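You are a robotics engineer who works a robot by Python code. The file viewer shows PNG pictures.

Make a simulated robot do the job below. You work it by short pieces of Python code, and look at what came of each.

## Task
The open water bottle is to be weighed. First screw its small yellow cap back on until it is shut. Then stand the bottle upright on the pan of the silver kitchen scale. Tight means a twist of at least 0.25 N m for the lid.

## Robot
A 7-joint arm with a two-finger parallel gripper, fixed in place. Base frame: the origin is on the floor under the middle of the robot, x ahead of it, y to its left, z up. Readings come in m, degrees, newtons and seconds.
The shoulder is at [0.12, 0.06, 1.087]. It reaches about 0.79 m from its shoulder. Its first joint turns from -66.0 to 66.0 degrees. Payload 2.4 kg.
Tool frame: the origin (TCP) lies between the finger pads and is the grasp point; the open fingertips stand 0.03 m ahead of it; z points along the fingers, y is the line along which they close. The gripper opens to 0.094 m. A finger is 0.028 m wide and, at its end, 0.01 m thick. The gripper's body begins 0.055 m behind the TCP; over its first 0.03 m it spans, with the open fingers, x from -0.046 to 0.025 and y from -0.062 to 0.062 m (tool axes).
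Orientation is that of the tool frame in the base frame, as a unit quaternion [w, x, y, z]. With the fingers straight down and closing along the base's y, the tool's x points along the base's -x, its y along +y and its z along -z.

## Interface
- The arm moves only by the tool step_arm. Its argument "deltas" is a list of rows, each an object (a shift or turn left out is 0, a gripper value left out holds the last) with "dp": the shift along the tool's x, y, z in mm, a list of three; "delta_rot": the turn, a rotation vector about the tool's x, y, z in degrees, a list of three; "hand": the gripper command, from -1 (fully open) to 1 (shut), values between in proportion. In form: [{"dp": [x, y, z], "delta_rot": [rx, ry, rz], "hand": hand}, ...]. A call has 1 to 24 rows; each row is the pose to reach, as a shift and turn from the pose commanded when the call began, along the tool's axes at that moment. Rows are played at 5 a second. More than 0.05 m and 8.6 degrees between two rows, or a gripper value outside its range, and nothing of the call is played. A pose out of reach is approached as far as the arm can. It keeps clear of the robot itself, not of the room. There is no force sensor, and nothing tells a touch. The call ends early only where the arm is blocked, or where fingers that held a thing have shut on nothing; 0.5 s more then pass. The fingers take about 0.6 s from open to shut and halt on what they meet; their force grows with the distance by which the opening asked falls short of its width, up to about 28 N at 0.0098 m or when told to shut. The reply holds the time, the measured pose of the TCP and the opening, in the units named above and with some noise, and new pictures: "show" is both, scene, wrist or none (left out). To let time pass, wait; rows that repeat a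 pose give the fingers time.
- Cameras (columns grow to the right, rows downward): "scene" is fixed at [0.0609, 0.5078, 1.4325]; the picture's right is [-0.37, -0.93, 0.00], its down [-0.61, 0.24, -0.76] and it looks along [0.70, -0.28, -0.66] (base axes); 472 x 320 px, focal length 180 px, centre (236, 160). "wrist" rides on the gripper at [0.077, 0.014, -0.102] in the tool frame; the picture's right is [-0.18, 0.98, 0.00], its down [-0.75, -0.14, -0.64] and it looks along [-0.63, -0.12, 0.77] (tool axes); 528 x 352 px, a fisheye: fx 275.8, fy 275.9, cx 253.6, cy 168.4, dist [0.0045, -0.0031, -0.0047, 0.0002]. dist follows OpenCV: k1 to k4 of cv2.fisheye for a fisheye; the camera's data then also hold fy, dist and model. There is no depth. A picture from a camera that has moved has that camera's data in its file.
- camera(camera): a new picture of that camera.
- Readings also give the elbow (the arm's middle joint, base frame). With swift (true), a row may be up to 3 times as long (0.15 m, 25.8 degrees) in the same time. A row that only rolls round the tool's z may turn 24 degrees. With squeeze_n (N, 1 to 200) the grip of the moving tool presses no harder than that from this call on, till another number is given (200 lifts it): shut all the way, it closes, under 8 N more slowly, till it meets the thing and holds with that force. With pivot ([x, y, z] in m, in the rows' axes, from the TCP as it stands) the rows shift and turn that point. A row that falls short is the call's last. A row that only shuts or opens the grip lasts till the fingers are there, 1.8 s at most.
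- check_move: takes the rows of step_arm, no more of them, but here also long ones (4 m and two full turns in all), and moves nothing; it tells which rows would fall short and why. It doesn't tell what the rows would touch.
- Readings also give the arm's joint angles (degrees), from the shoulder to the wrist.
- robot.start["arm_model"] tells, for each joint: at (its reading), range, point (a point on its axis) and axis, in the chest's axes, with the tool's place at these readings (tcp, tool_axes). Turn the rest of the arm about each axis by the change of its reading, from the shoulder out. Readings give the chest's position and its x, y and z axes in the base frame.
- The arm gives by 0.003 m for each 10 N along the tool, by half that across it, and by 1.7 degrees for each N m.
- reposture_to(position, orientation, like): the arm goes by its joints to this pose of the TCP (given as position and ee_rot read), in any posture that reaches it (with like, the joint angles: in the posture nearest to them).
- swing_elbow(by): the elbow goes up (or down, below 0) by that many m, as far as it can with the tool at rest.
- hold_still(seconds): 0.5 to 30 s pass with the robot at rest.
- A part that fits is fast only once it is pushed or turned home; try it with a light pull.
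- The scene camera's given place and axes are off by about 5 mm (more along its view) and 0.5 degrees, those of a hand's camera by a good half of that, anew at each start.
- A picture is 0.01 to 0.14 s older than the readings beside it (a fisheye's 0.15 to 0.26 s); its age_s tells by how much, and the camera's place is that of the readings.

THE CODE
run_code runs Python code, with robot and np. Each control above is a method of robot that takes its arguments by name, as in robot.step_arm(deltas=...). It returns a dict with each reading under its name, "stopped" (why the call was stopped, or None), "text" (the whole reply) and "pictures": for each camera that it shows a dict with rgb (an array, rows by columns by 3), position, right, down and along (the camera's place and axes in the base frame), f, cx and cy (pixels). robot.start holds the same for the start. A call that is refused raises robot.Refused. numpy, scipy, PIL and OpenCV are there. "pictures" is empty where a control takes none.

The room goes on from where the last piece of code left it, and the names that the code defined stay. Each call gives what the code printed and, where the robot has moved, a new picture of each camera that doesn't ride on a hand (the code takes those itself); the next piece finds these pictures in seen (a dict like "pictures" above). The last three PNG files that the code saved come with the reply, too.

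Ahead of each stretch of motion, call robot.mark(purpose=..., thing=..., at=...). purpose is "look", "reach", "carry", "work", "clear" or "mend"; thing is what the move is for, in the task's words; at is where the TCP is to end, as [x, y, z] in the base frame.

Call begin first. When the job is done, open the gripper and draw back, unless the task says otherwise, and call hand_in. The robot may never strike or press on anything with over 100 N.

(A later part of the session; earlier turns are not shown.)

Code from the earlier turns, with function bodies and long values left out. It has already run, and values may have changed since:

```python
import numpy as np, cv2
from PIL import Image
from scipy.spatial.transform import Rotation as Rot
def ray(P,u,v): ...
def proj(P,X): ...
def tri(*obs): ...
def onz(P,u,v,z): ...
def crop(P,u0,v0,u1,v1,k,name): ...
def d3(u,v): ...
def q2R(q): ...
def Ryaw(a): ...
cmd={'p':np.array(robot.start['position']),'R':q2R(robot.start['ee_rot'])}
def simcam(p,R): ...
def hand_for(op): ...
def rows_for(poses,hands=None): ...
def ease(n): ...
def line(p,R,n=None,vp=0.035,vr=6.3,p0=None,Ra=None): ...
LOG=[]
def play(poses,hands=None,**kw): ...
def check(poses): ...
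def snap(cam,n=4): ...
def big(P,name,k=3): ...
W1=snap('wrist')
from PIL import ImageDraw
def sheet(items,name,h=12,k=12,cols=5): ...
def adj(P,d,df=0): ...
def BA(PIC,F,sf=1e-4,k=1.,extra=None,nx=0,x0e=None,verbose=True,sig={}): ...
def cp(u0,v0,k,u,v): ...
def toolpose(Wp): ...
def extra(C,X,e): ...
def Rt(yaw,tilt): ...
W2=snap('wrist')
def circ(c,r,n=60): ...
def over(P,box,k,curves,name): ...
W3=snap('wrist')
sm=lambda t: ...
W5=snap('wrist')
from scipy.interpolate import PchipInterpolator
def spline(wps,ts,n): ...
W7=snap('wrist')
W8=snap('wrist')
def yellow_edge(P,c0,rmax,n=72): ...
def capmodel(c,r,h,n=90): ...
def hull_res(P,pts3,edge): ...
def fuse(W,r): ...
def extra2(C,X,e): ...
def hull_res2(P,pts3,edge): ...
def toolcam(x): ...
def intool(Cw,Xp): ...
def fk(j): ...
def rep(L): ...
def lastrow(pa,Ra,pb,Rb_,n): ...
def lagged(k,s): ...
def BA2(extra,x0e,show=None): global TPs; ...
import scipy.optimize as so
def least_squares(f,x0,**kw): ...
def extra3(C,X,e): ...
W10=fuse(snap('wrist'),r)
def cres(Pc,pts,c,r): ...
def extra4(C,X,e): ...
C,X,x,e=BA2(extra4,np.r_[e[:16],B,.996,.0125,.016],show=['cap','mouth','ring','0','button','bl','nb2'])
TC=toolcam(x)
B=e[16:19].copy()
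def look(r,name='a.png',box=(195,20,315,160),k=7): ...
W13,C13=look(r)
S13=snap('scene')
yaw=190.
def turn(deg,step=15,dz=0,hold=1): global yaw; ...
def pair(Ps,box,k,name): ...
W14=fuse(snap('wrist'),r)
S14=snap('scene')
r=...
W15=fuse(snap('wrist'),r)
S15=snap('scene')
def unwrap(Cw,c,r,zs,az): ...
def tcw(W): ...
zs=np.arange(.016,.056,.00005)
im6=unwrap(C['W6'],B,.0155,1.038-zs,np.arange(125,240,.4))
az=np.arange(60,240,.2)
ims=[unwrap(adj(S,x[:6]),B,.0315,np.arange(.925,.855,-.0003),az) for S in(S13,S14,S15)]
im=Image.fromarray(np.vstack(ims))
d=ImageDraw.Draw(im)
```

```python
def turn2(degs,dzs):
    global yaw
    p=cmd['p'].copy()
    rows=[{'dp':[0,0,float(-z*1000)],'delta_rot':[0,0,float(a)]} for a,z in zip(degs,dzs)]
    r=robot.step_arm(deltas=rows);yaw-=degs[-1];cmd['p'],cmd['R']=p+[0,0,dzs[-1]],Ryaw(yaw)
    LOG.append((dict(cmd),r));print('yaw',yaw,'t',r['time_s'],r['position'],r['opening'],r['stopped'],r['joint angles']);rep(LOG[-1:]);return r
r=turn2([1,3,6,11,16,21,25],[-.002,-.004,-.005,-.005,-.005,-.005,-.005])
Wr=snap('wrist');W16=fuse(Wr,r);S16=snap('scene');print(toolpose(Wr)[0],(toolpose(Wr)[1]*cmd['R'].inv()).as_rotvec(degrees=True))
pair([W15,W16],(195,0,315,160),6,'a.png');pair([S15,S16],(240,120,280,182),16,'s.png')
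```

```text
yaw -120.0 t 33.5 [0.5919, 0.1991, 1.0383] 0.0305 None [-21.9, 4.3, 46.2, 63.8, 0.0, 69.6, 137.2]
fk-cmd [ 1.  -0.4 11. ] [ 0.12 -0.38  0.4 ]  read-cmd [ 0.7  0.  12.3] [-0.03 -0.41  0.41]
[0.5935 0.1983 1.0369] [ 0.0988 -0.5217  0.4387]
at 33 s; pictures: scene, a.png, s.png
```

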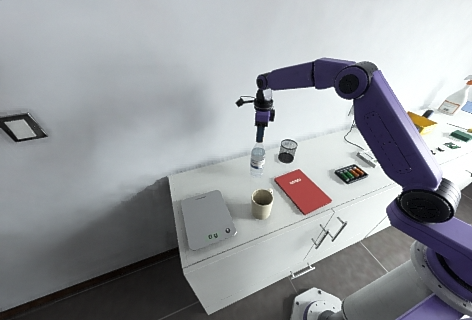

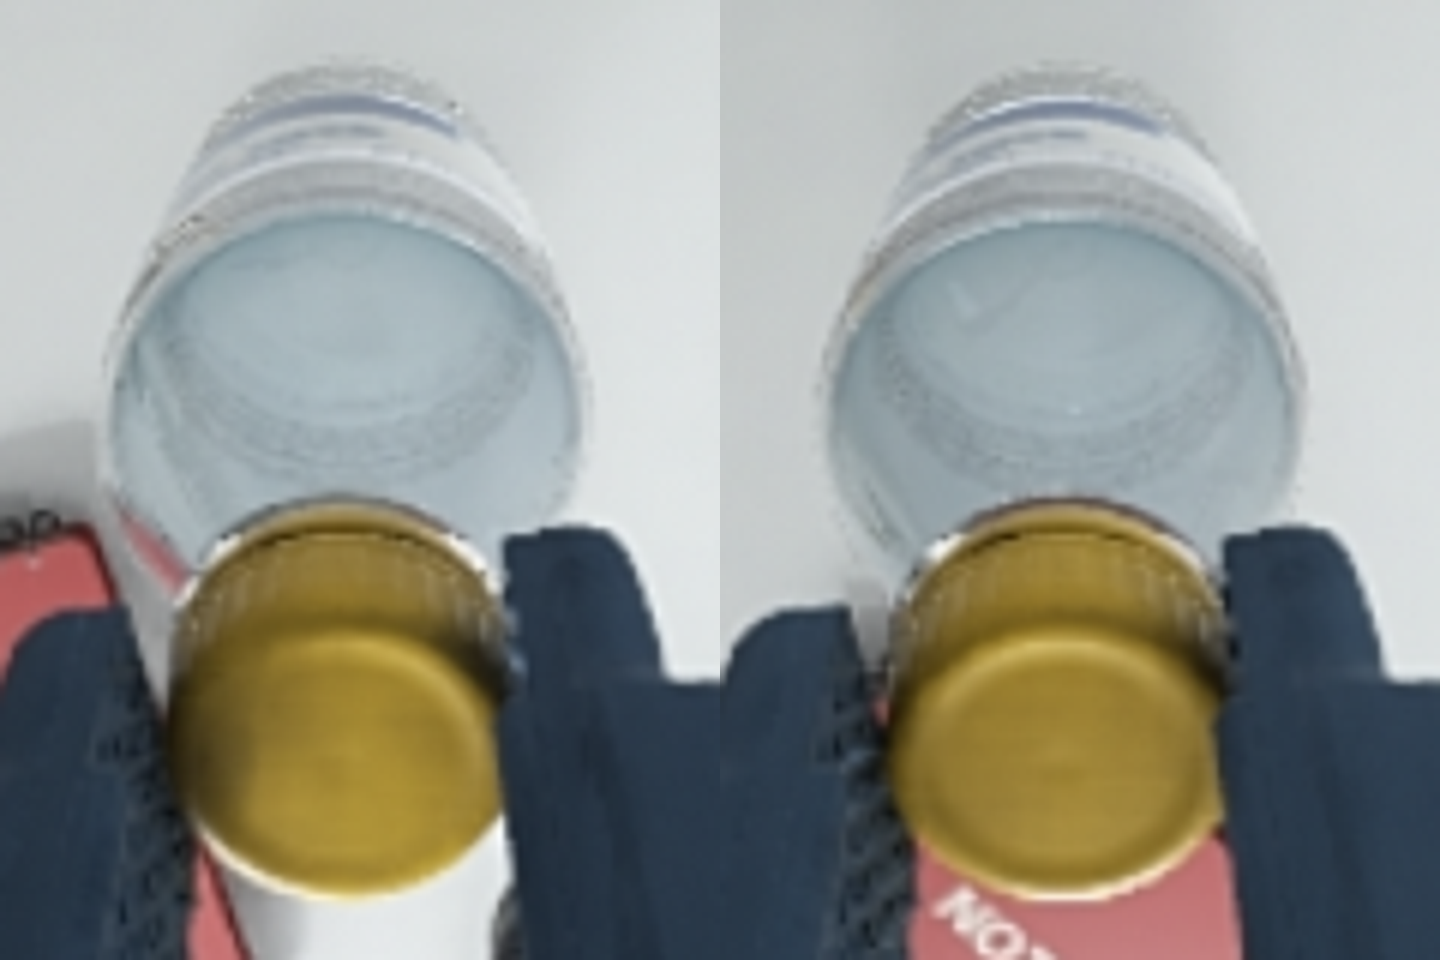

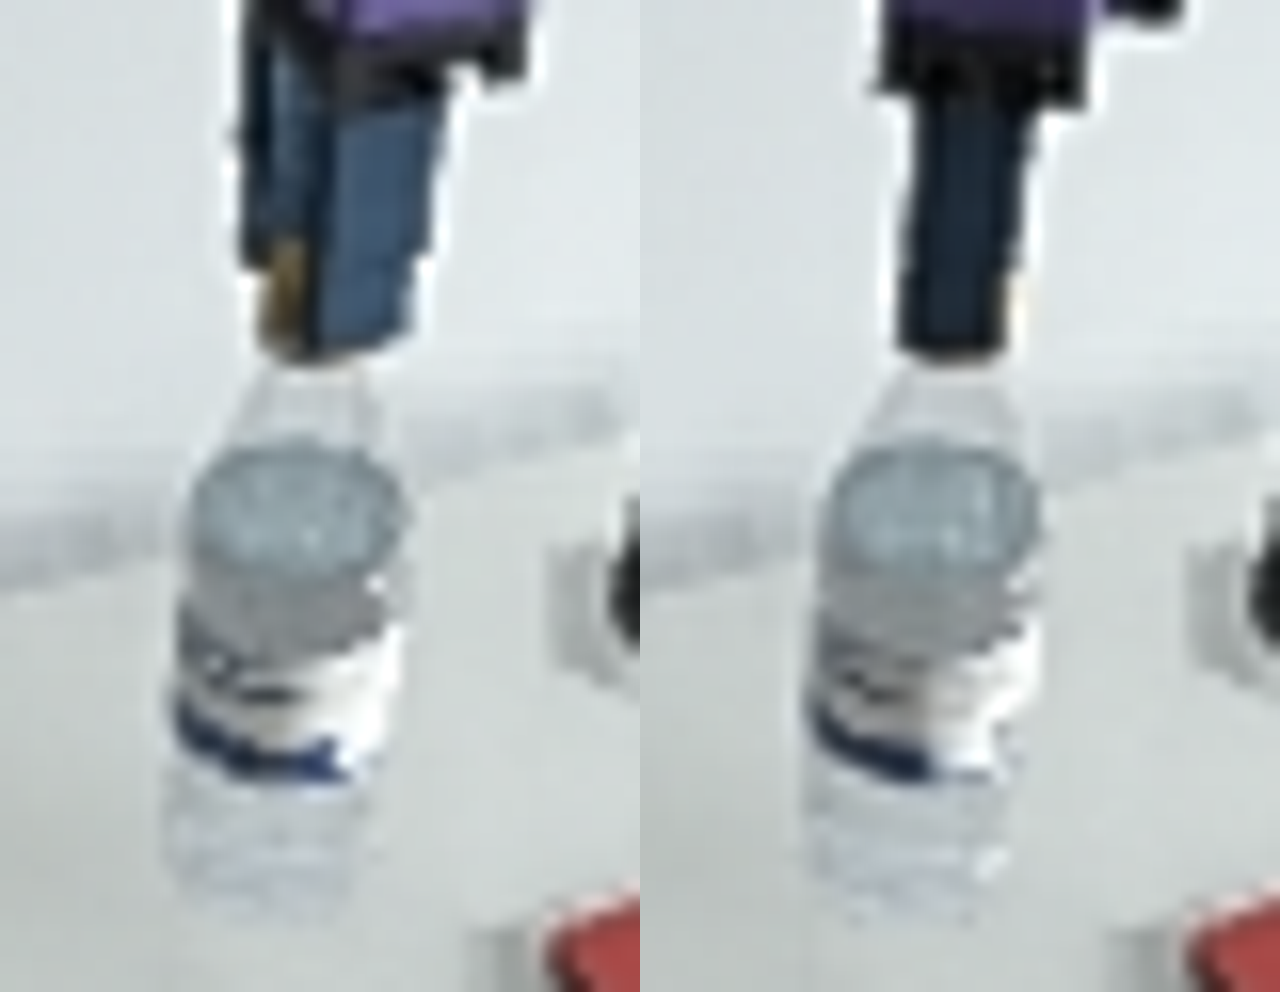

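```python
def rdx(r):
    LOG.append((dict(cmd),r));print(r['time_s'],r['joint angles']);rep(LOG[-1:]);Wr=snap('wrist');p,R=toolpose(Wr);print('   cam',((p-cmd['p'])*1000).round(1),(R*cmd['R'].inv()).as_rotvec(degrees=True).round(2),Wr['age_s']);return fuse(Wr,r)
print(Wr['age_s'])
W17=rdx(robot.hold_still(seconds=.5))
big(W17,'w.png')
```

```text
0.247
34.0 [-21.9, 4.4, 46.3, 63.6, 0.2, 69.7, 137.1]
fk-cmd [ 1.5 -0.5 11.1] [ 0.3  -0.33  0.33]  read-cmd [ 0.7  0.  12.3] [ 0.27 -0.24  0.26]
   cam [ 3.4  1.6 12. ] [ 0.32 -0.35  0.36] 0.226
at 34 s; pictures: scene, w.png
```

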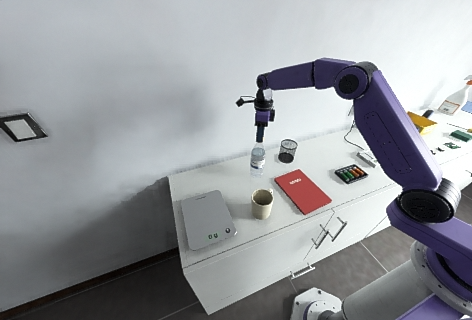

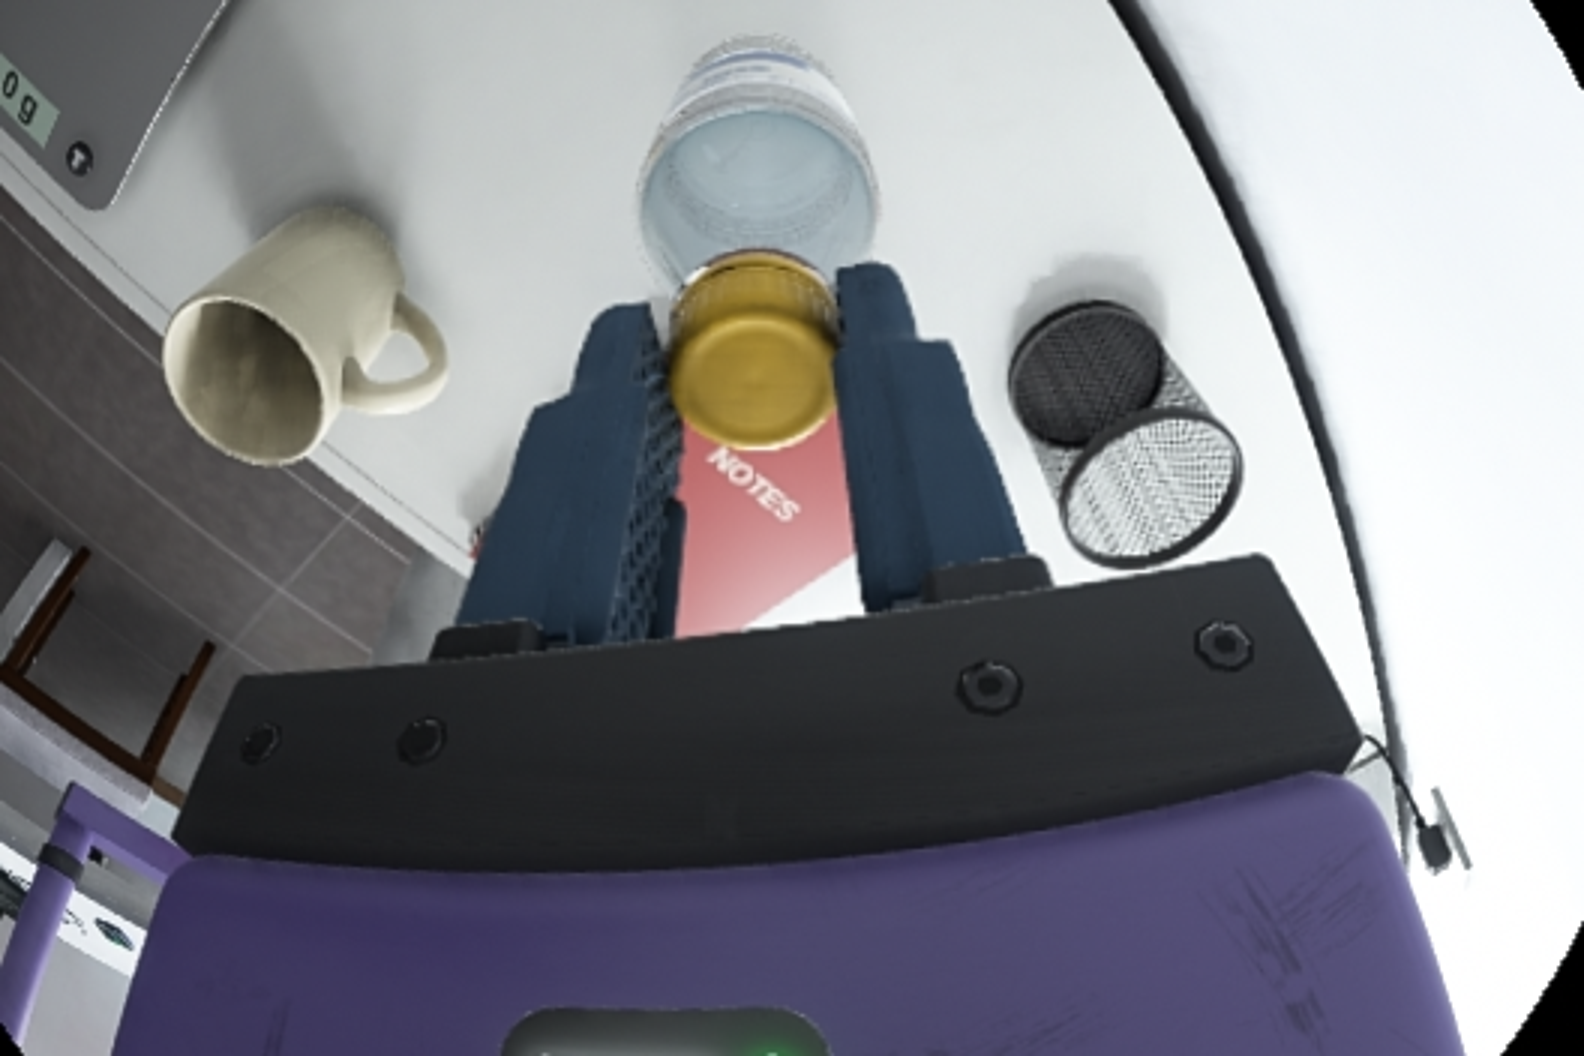

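```python
az=np.arange(-60,85,.15)
zs=np.arange(1.0375-.925,1.0375-.85,.0004)
ims=[unwrap(tcw(W),[.0006,0],.0315,zs,az) for W in(W13,W14,W15,W16,W17)]
ims=[np.clip((i.astype(float)-110)*2,0,255).astype(np.uint8) for i in ims]
im=Image.fromarray(np.vstack(ims));d=ImageDraw.Draw(im)
for a in range(-60,85,10):
    d.text(((a+60)/.15,0),str(a),fill=(255,0,0));d.line([(a+60)/.15,0,(a+60)/.15,im.height],fill=(255,150,150))
im.save('a.png')
for n_,W in dict(W1=W1,W2=W2,W3=W3,W5=W5,W7=W7,W8=W8).items():print(n_,W['age_s'])
def flow(A,Bb,pts,win=21):
    ga=cv2.cvtColor(A['rgb'],cv2.COLOR_RGB2GRAY);gb=cv2.cvtColor(Bb['rgb'],cv2.COLOR_RGB2GRAY)
    p1,st,er=cv2.calcOpticalFlowPyrLK(ga,gb,np.float32(pts).reshape(-1,1,2),None,winSize=(win,win),maxLevel=2);return p1.reshape(-1,2)
pts=np.array([d3(80,158),d3(28,105),d3(400,370),d3(755,485),d3(1437,845),d3(1200,420),d3(1070,540),d3(1090,305),d3(215,298),d3(95,205)]);zz=[.82,.82,.86,.808,.93,.88,.88,.8,.895,.82]
Cw=adj(W17,x[6:12]);P3=np.array([onz(Cw,*uv,z) for uv,z in zip(pts,zz)])
q=flow(W17,W16,pts);print((q-pts).round(2))
p17,R17=toolpose(W17)
s=so.least_squares(lambda v:np.r_[(proj(adj(simcam(p17+v[:3]/1000,Rot.from_rotvec(np.radians(v[3:]))*R17),x[6:12]),P3)-q).ravel()/.2,v[:3]/[.7,.7,.2]],np.zeros(6),loss='soft_l1');print(s.x,s.fun.round(1))
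```

```text
W1 0.254
W2 0.224
W3 0.247
W5 0.252
W7 0.244
W8 0.25
[[-2.54 -8.72]
 [-1.84 -9.28]
 [-4.44 -4.56]
 [-5.56 -0.91]
 [ 0.52  6.72]
 [-5.    3.73]
 [-5.03  2.51]
 [-4.41  2.81]
 [-4.34 -6.57]
 [-2.88 -8.37]]
[-0.0928 -2.4654 -0.1753  0.1415 -0.1171  2.2062] [  1.    1.    1.6   0.2  -1.7  -0.4  -0.9   2.2 -47.   -4.    1.8  -0.3
  -4.3  -0.3   3.8   0.3   1.2  -2.5  -0.6   0.9  -0.1  -3.5  -0.9]
at 34 s; pictures: a.png
```

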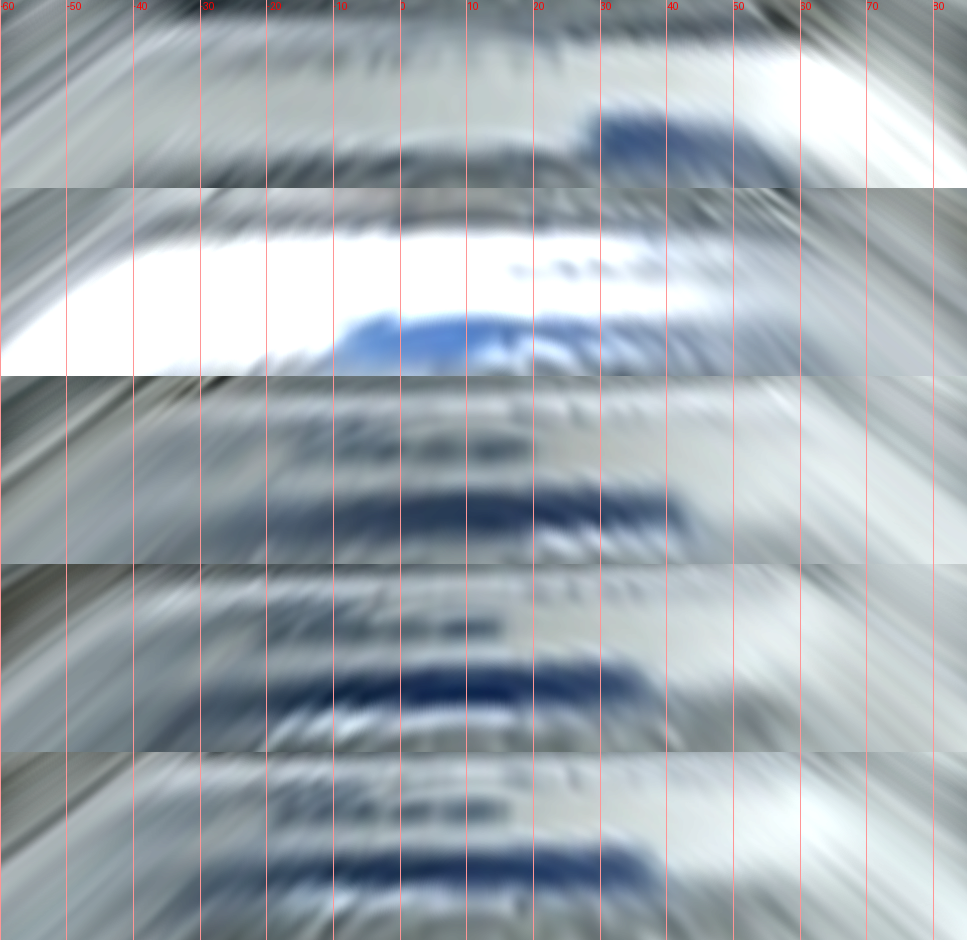

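```python
S17=snap('scene')
az=np.arange(70,240,.17)
for off in (0,):
    Bc=B+[0,.002,0]
    ims=[unwrap(adj(S,x[:6]),Bc,.0315,np.arange(.925,.855,-.0004),az) for S in(S13,S14,S15,S17)]
    ims.append(unwrap(C['W7'],B,.0315,np.arange(.925,.855,-.0004),az))
    ims.append(unwrap(C['W8'],B,.0315,np.arange(.925,.855,-.0004),az))
im=Image.fromarray(np.vstack(ims));d=ImageDraw.Draw(im)
for a in range(70,240,10):d.text(((a-70)/.17,0),str(a),fill=(255,0,0));d.line([(a-70)/.17,0,(a-70)/.17,im.height],fill=(255,150,150))
im.save('s.png')
over(C['W9'],(0,0,130,140),7,[circ([*B[:2],.8],.025),circ([*B[:2],.81],.0315)],'a.png')
```

```text
at 34 s; pictures: s.png, a.png
```

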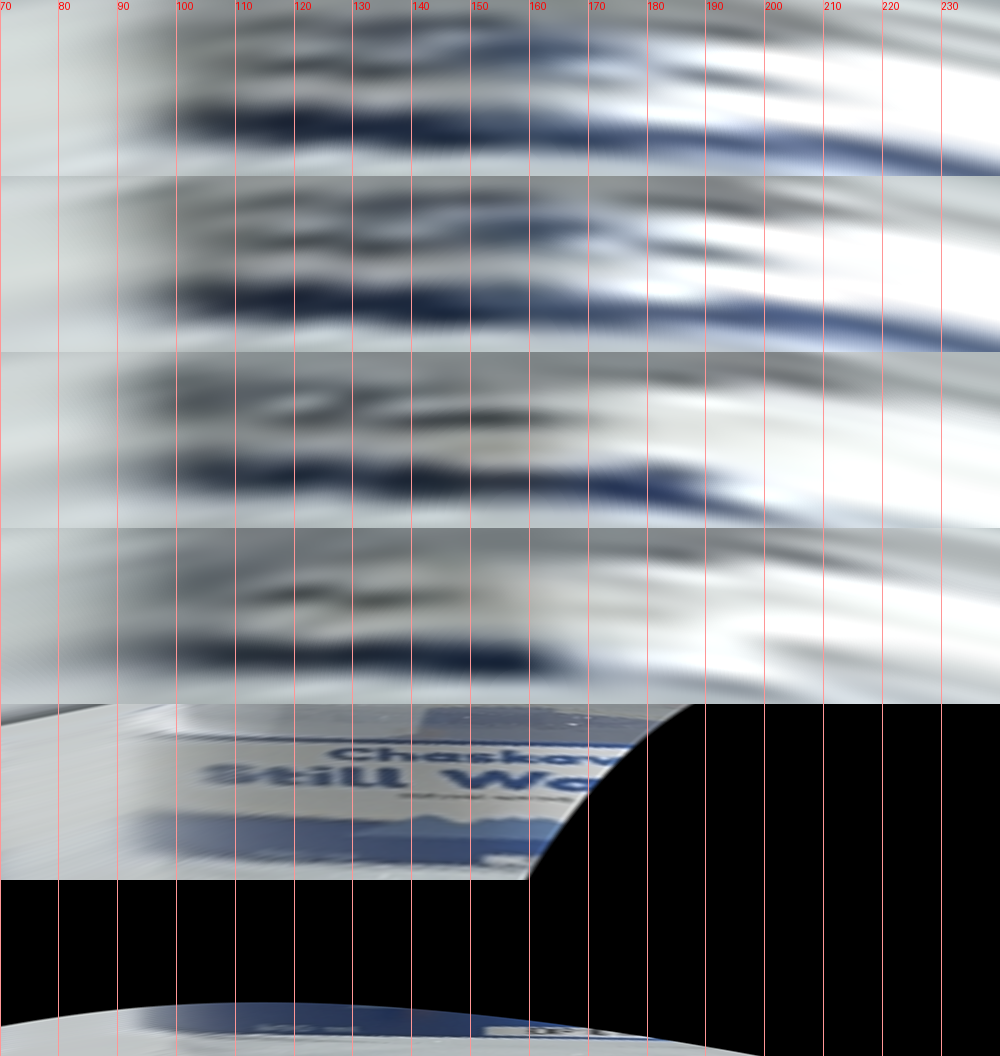

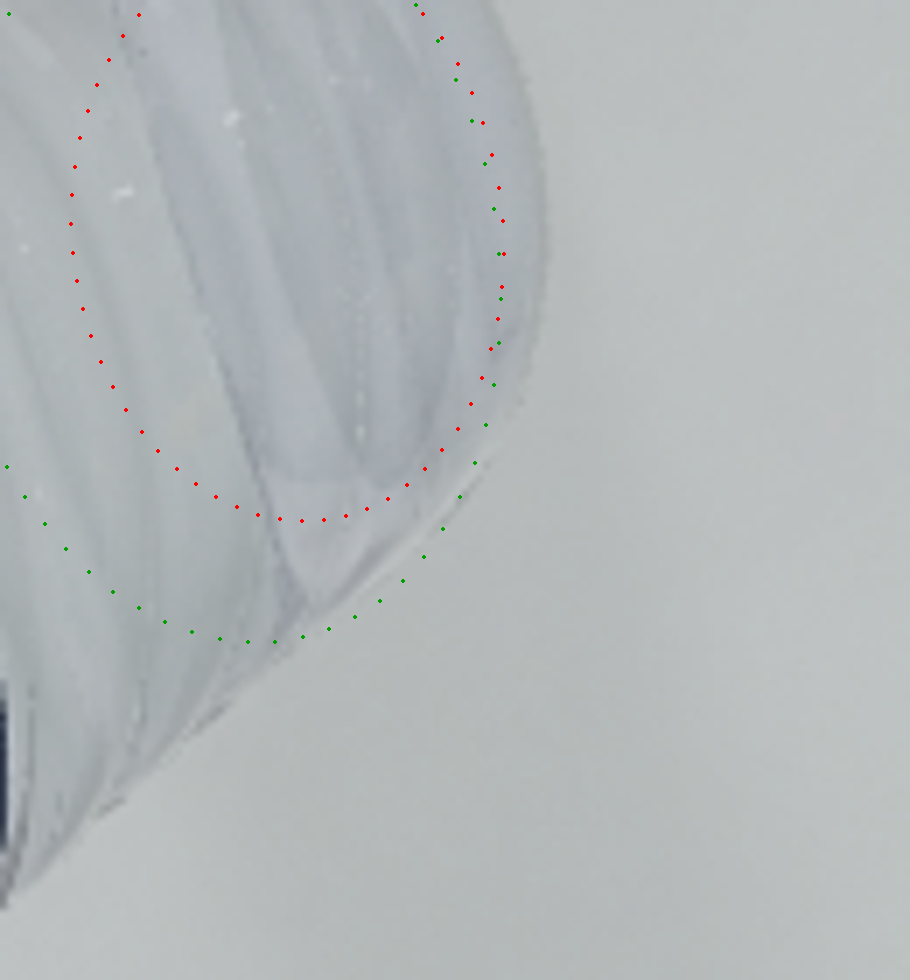

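```python
r=turn2([1,3,6,11,16,19,20,21],[-.0015,-.003,-.004,-.0045,-.0045,-.0045,-.0045,-.0045]);LOG.pop()
W18=rdx(r);S18=snap('scene')
pair([W17,W18],(195,0,315,160),6,'a.png')
def labels(Wl,name):
    az=np.arange(-50,75,.15);zs=np.arange(1.0375-.925,1.0375-.86,.0005);z2=np.arange(.016,.044,.0002)
    ims=[np.clip((unwrap(tcw(W),[.0006,0],.0315,zs,az).astype(float)-110)*2,0,255).astype(np.uint8) for W in Wl]
    for W in Wl:
        i=unwrap(tcw(W),[.0006,0],.0155,z2,az).astype(float);ims.append(np.clip(i+4*(i-cv2.GaussianBlur(i,(0,0),sigmaX=30,sigmaY=1)),0,255).astype(np.uint8))
    im=Image.fromarray(np.vstack(ims));d=ImageDraw.Draw(im)
    for a in range(-50,75,10):
        d.text(((a+50)/.15,0),str(a),fill=(255,0,0));d.line([(a+50)/.15,0,(a+50)/.15,im.height],fill=(255,150,150))
    im.save(name)
labels([W14,W15,W16,W17,W18],'b.png')
```

```text
yaw -141.0 t 35.7 [0.5924, 0.1995, 1.0382] 0.0305 None [-24.1, 7.0, 46.3, 63.7, -0.1, 69.3, 157.4]
fk-cmd [ 1.6  0.3 15.1] [ 0.12 -0.7   0.73]  read-cmd [ 1.2  0.4 16.7] [ 0.12 -0.69  0.62]
35.7 [-24.1, 7.0, 46.3, 63.7, -0.1, 69.3, 157.4]
fk-cmd [ 1.6  0.3 15.1] [ 0.12 -0.7   0.73]  read-cmd [ 1.2  0.4 16.7] [ 0.12 -0.69  0.62]
   cam [ 2.5 -0.2 15.7] [ 0.14 -0.85  0.71] 0.241
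at 36 s; pictures: scene, a.png, b.png
```

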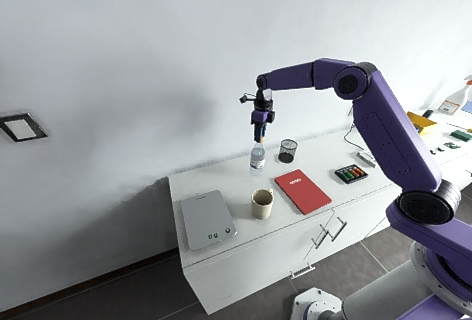

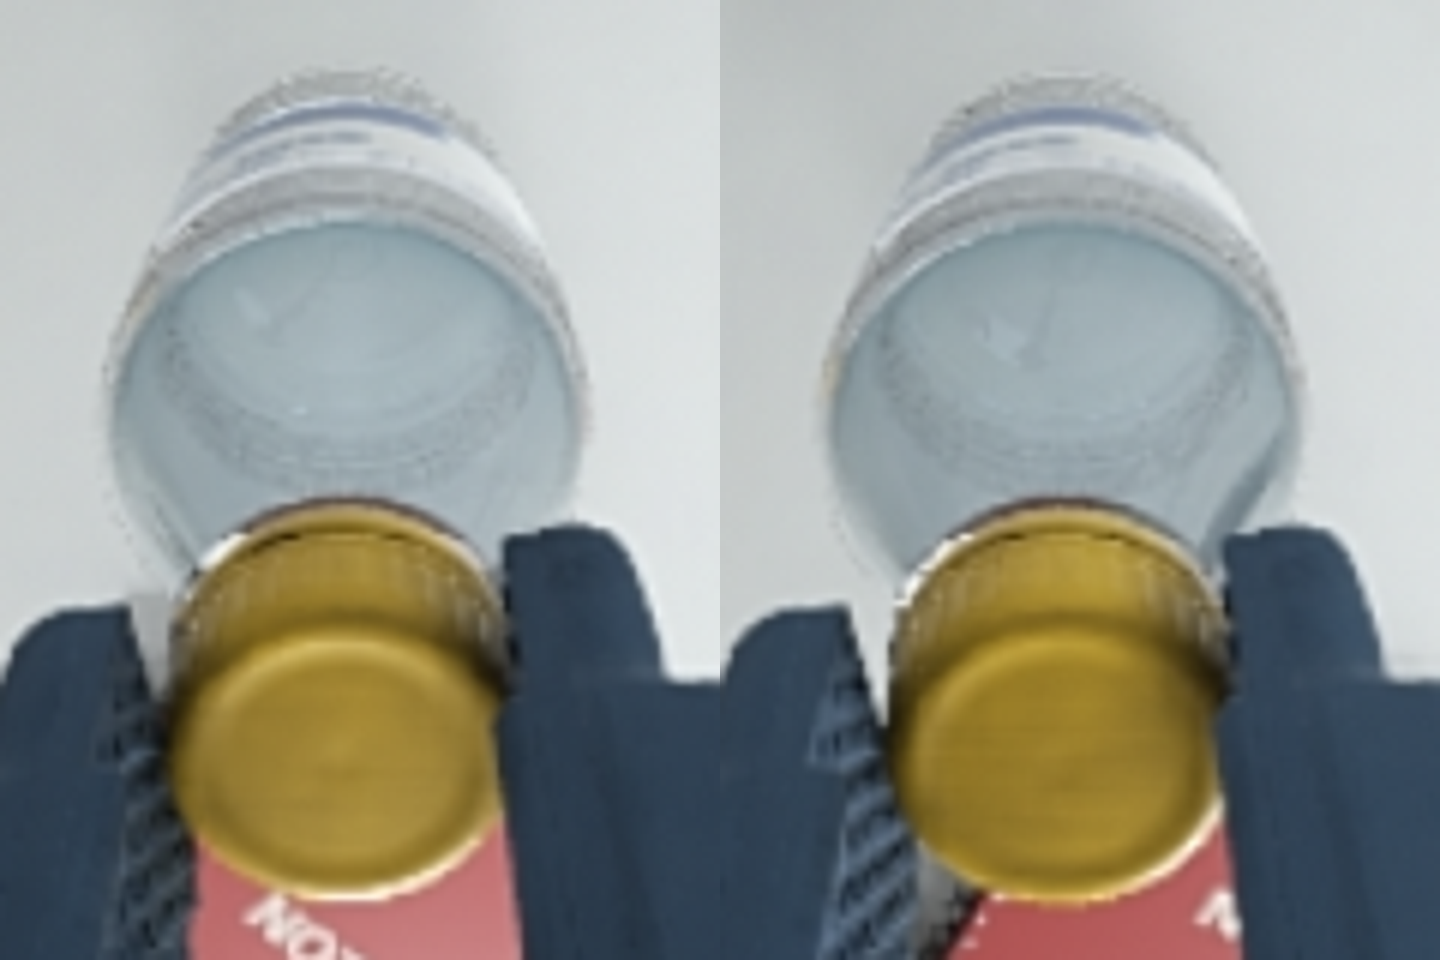

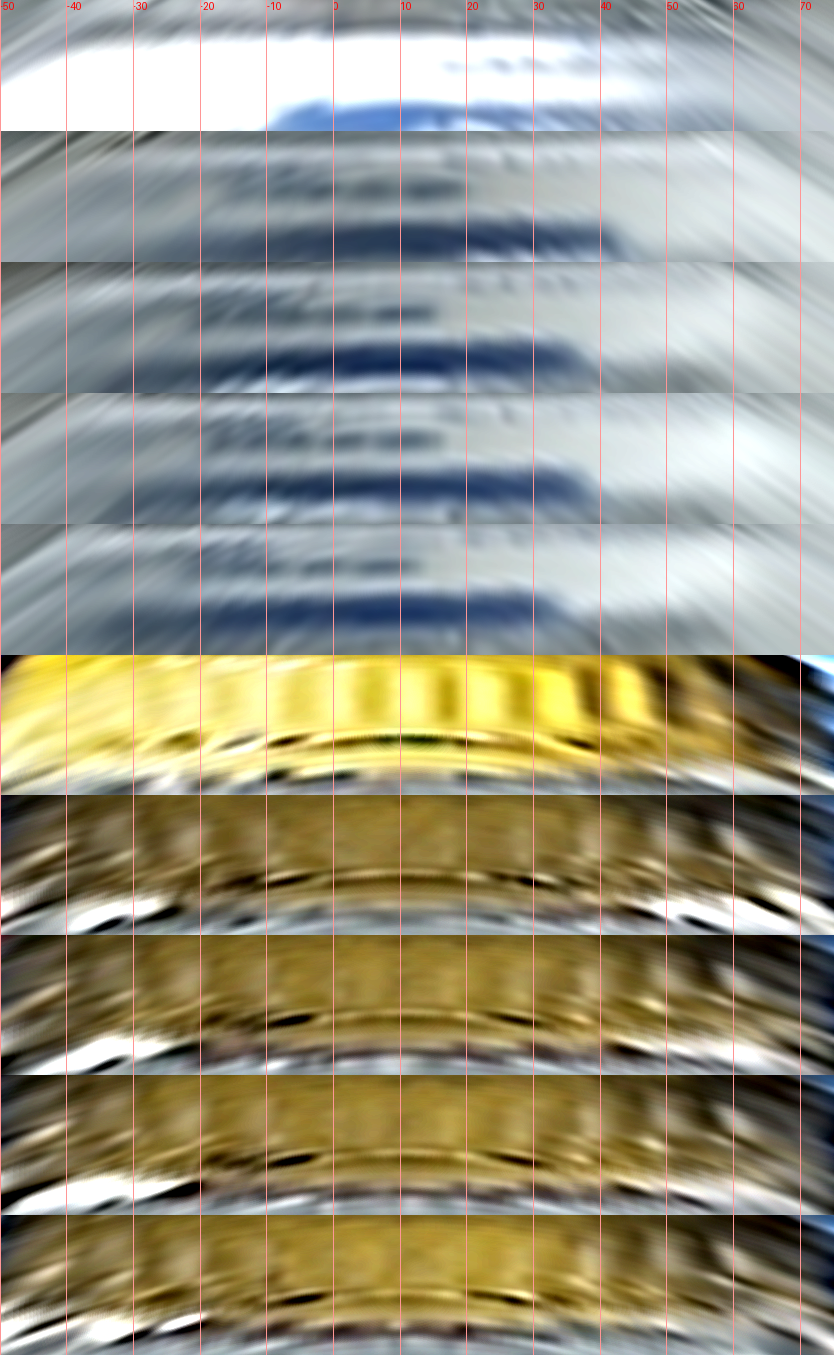

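```python
W19=rdx(robot.hold_still(seconds=.5))
big(W19,'w.png');labels([W17,W18,W19],'b.png')
```

```text
36.2 [-24.1, 7.0, 46.3, 63.7, -0.2, 69.3, 157.6]
fk-cmd [ 1.7  0.  15.1] [ 0.03 -0.73  0.57]  read-cmd [ 1.2  0.3 16.7] [ 0.01 -0.72  0.52]
   cam [ 2.5 -0.2 15.6] [ 0.1  -0.87  0.6 ] 0.254
at 36 s; pictures: scene, w.png, b.png
```

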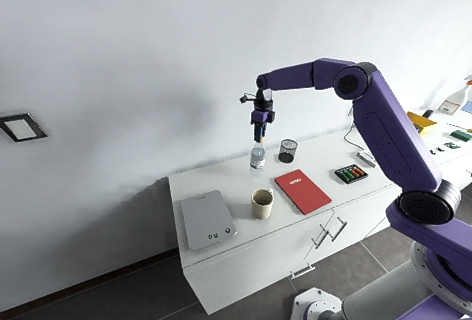

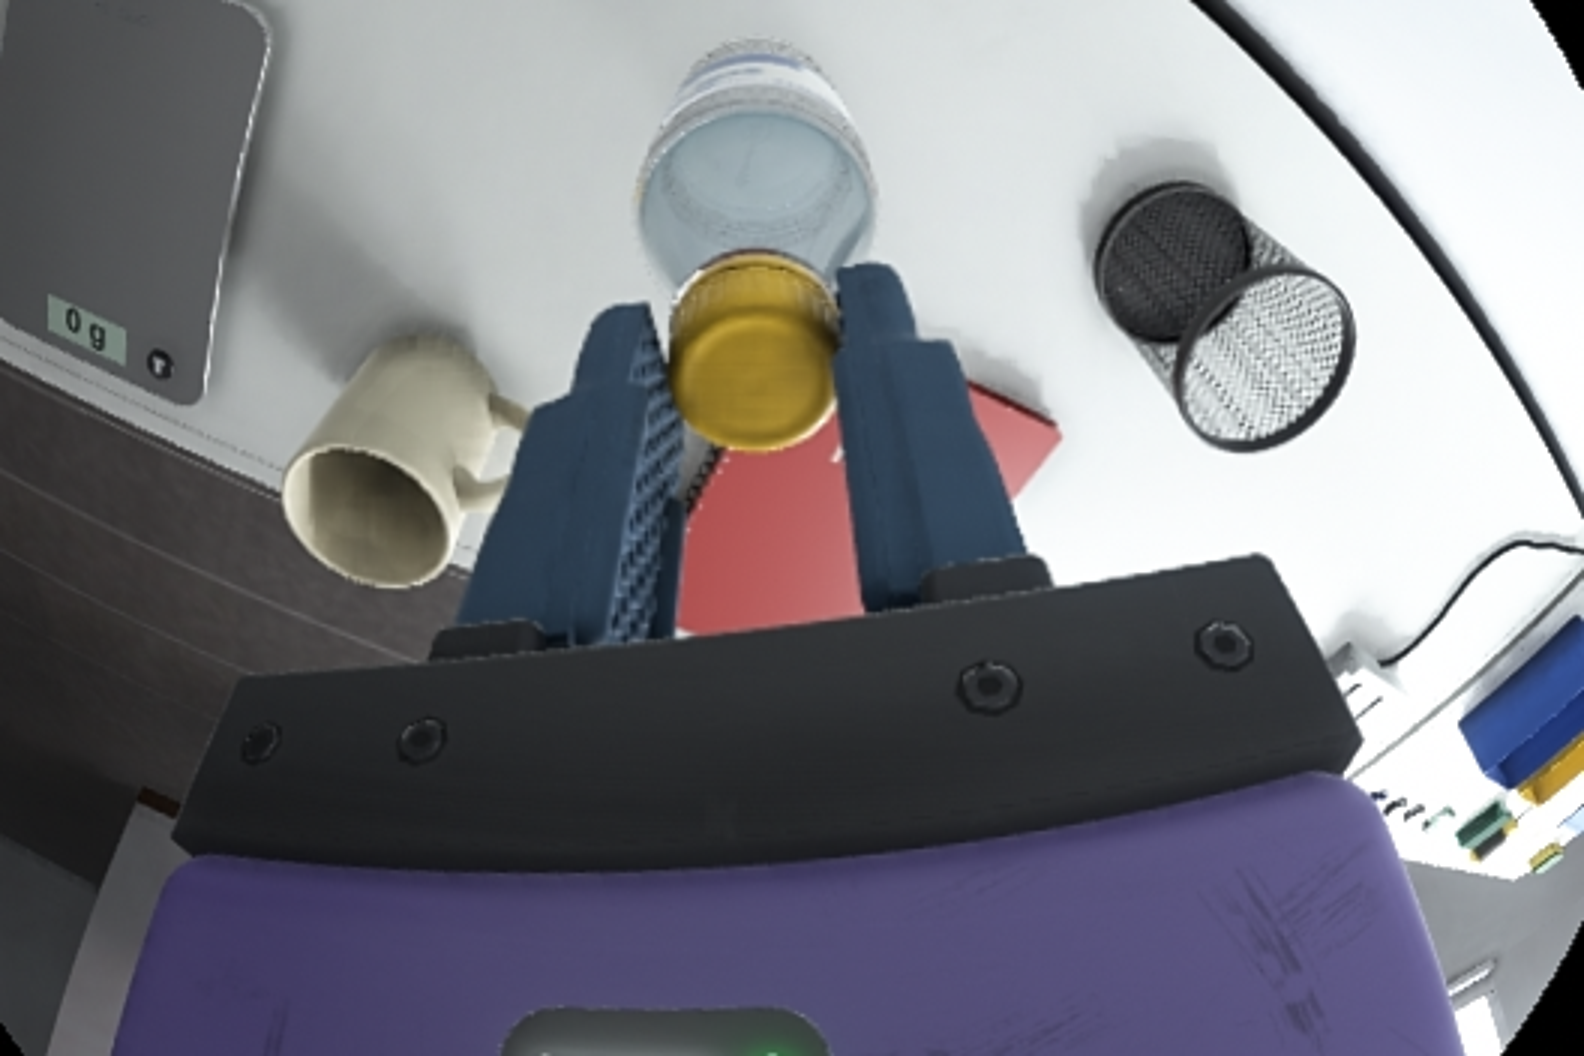

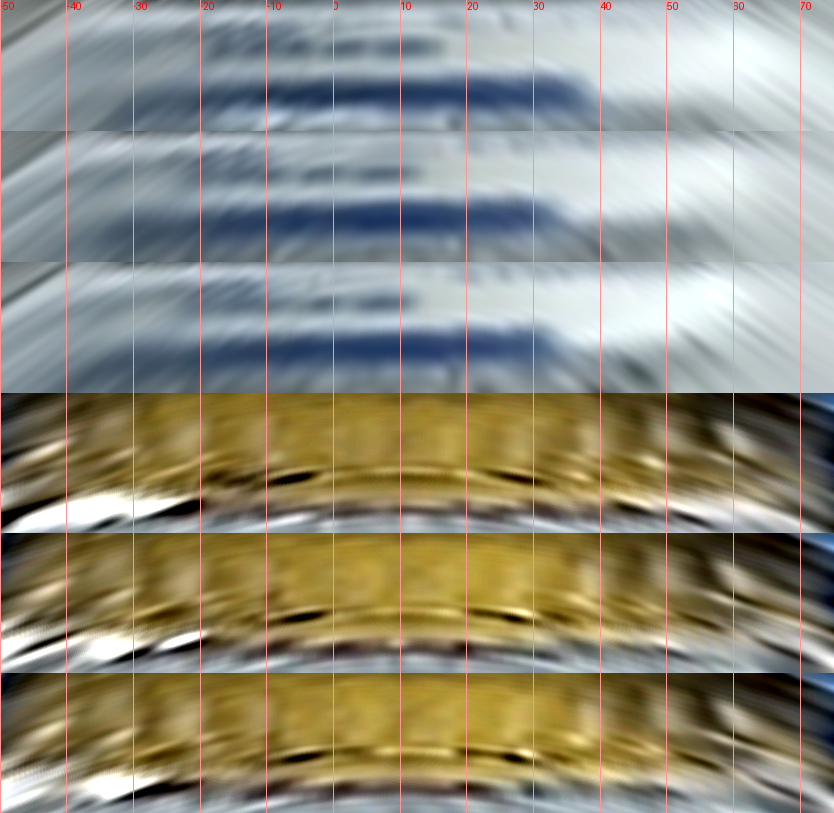

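```python
r=turn2([1,2,3.2,4.6,6,7,7.7,8.2,8.5,8.5],[-.0015,-.003,-.004]+[-.0045]*7);LOG.pop()
W20=rdx(r);S20=snap('scene')
pair([W19,W20],(195,0,315,160),6,'a.png');labels([W17,W19,W20],'b.png')
```

```text
yaw -149.5 t 38.3 [0.5942, 0.199, 1.0359] 0.0305 None [-25.0, 8.1, 46.1, 64.1, -0.2, 68.6, 165.5]
fk-cmd [ 2.2  0.6 19.5] [ 0.17 -1.21  0.97]  read-cmd [ 3.  -0.1 18.9] [ 0.08 -1.17  0.93]
38.3 [-25.0, 8.1, 46.1, 64.1, -0.2, 68.6, 165.5]
fk-cmd [ 2.2  0.6 19.5] [ 0.17 -1.21  0.97]  read-cmd [ 3.  -0.1 18.9] [ 0.08 -1.17  0.93]
   cam [ 3.3  0.1 20.1] [ 0.28 -1.23  0.98] 0.254
at 38 s; pictures: scene, a.png, b.png
```

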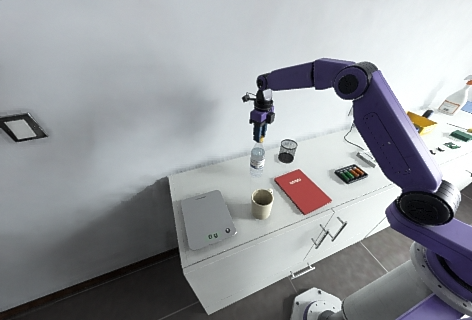

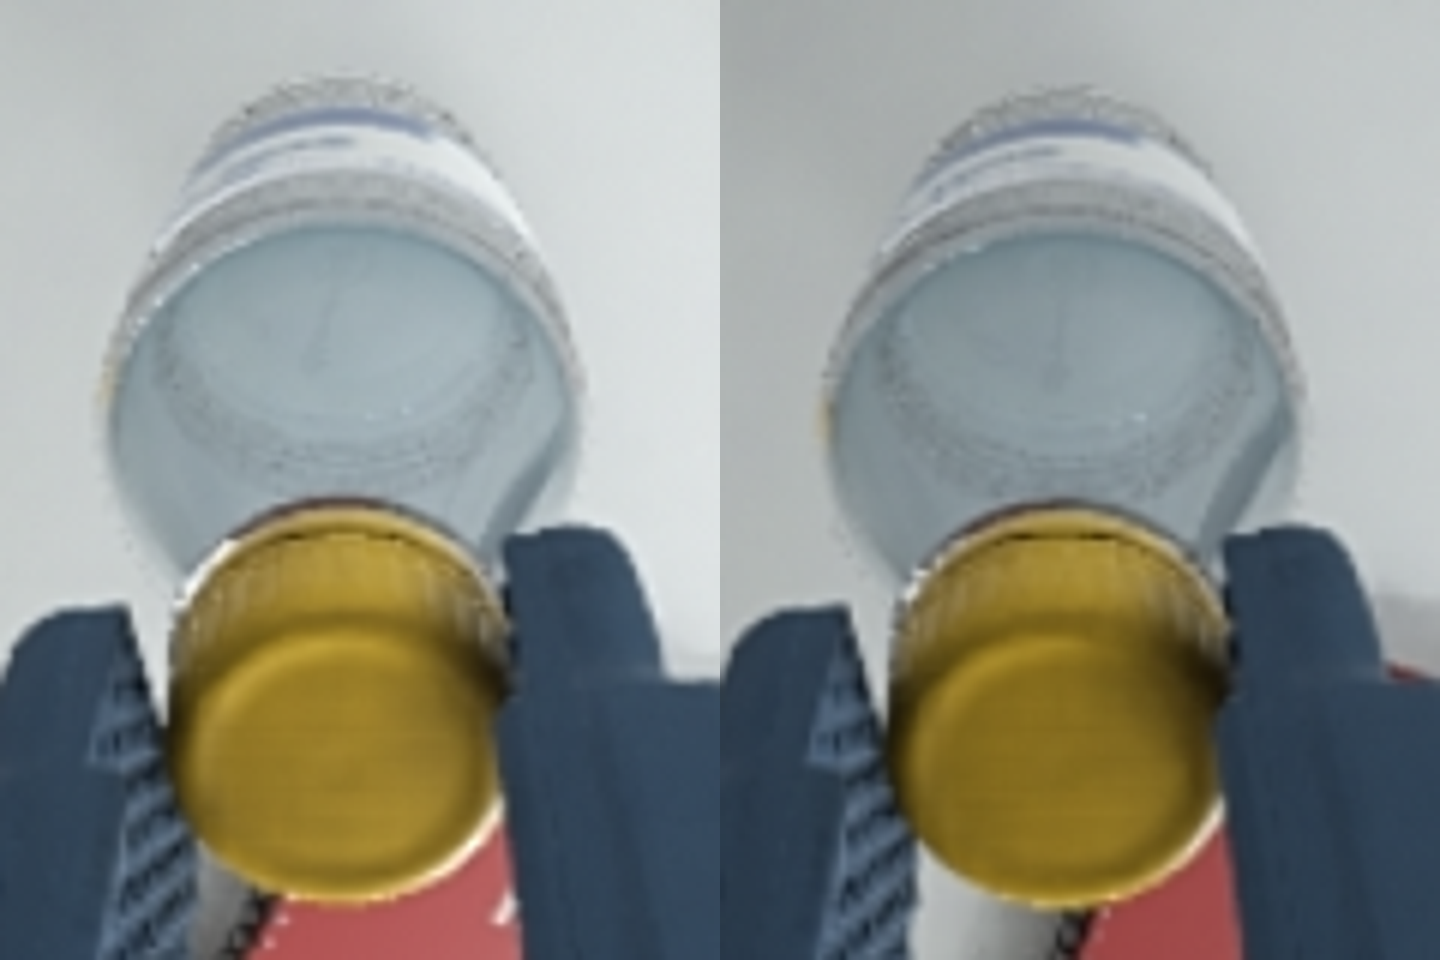

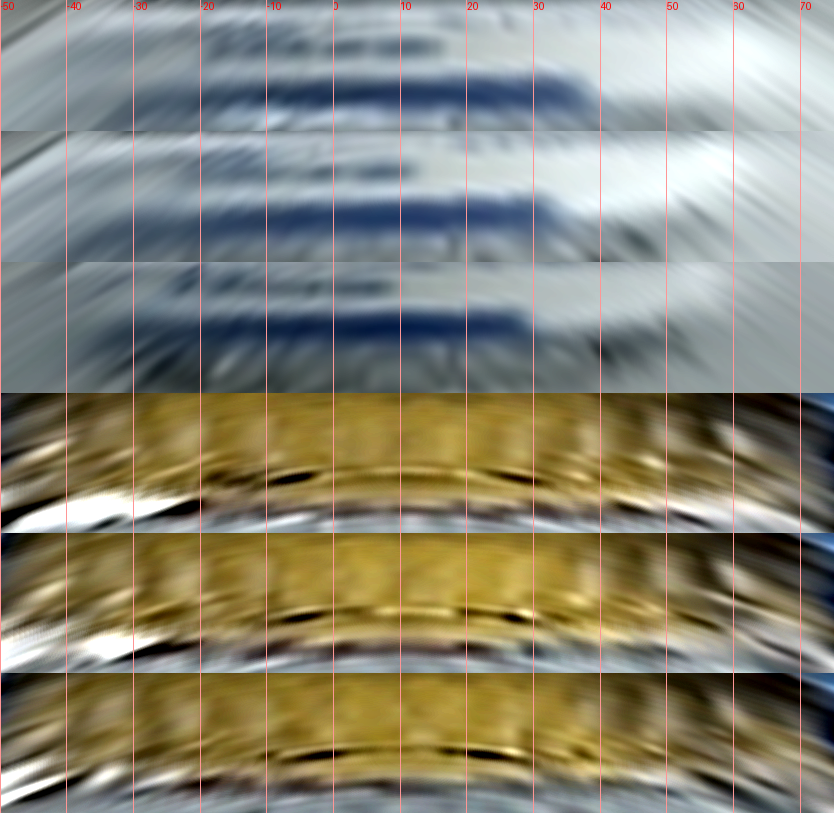

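```python
cor=np.array([onz(C['W11'],*d3(*a),.819) for a in [(138,288),(362,219),(484,543),(274,562)]]);print(cor,cor.mean(0))
pan=cor.mean(0)+[.01,0,0];print(pan)
p0=cmd['p'].copy();n=19
tgt=np.array([pan[0],pan[1]+.001,1.068])
t=np.arange(1,n+1)/n
zz=PchipInterpolator([0,.16,.42,.68,1],[p0[2],1.039,1.088,1.095,tgt[2]])(t)
s_=sm((t-.2)/.72)
ps=[(np.r_[p0[:2]+(tgt[:2]-p0[:2])*s_[i],zz[i]],Ryaw(yaw+(-100-yaw)*s_[i])) for i in range(n)]
c=check(ps)
assert 'every row' in c['text'] and abs(pan[0]-.455)<.03 and abs(pan[1]-.48)<.02
robot.mark(purpose='carry',thing='capped water bottle (to the pan of the kitchen scale)',at=[float(tgt[0]),float(tgt[1]),1.056])
r=play(ps);yaw=-100.;LOG.pop()
W21=rdx(r);S21=snap('scene');big(W21,'w.png');crop(S21,160,130,280,260,8,'s.png')
```

```text
[[0.5526 0.5612 0.819 ]
 [0.5568 0.3976 0.819 ]
 [0.3405 0.3959 0.819 ]
 [0.3362 0.565  0.819 ]] [0.4465 0.48   0.819 ]
[0.4565 0.48   0.819 ]
every row is in reach
t 42.4 pos [0.457, 0.4788, 1.068] err mm [ 0.5 -2.2  0. ] err deg [-0.24  0.1  -0.23] open 0.0305 stopped None 
  j [-41.3, -6.4, 57.4, 36.0, -0.2, 86.8, 147.9]
42.4 [-41.3, -6.4, 57.4, 36.0, -0.2, 86.8, 147.9]
fk-cmd [-0.1 -1.8 -1.3] [-0.28 -0.01 -0.19]  read-cmd [ 0.5 -2.2  0. ] [-0.24  0.1  -0.23]
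   cam [ 1.6 -0.4 -0.9] [-0.15 -0.1  -0.23] 0.24
at 43 s; pictures: scene, w.png, s.png
```

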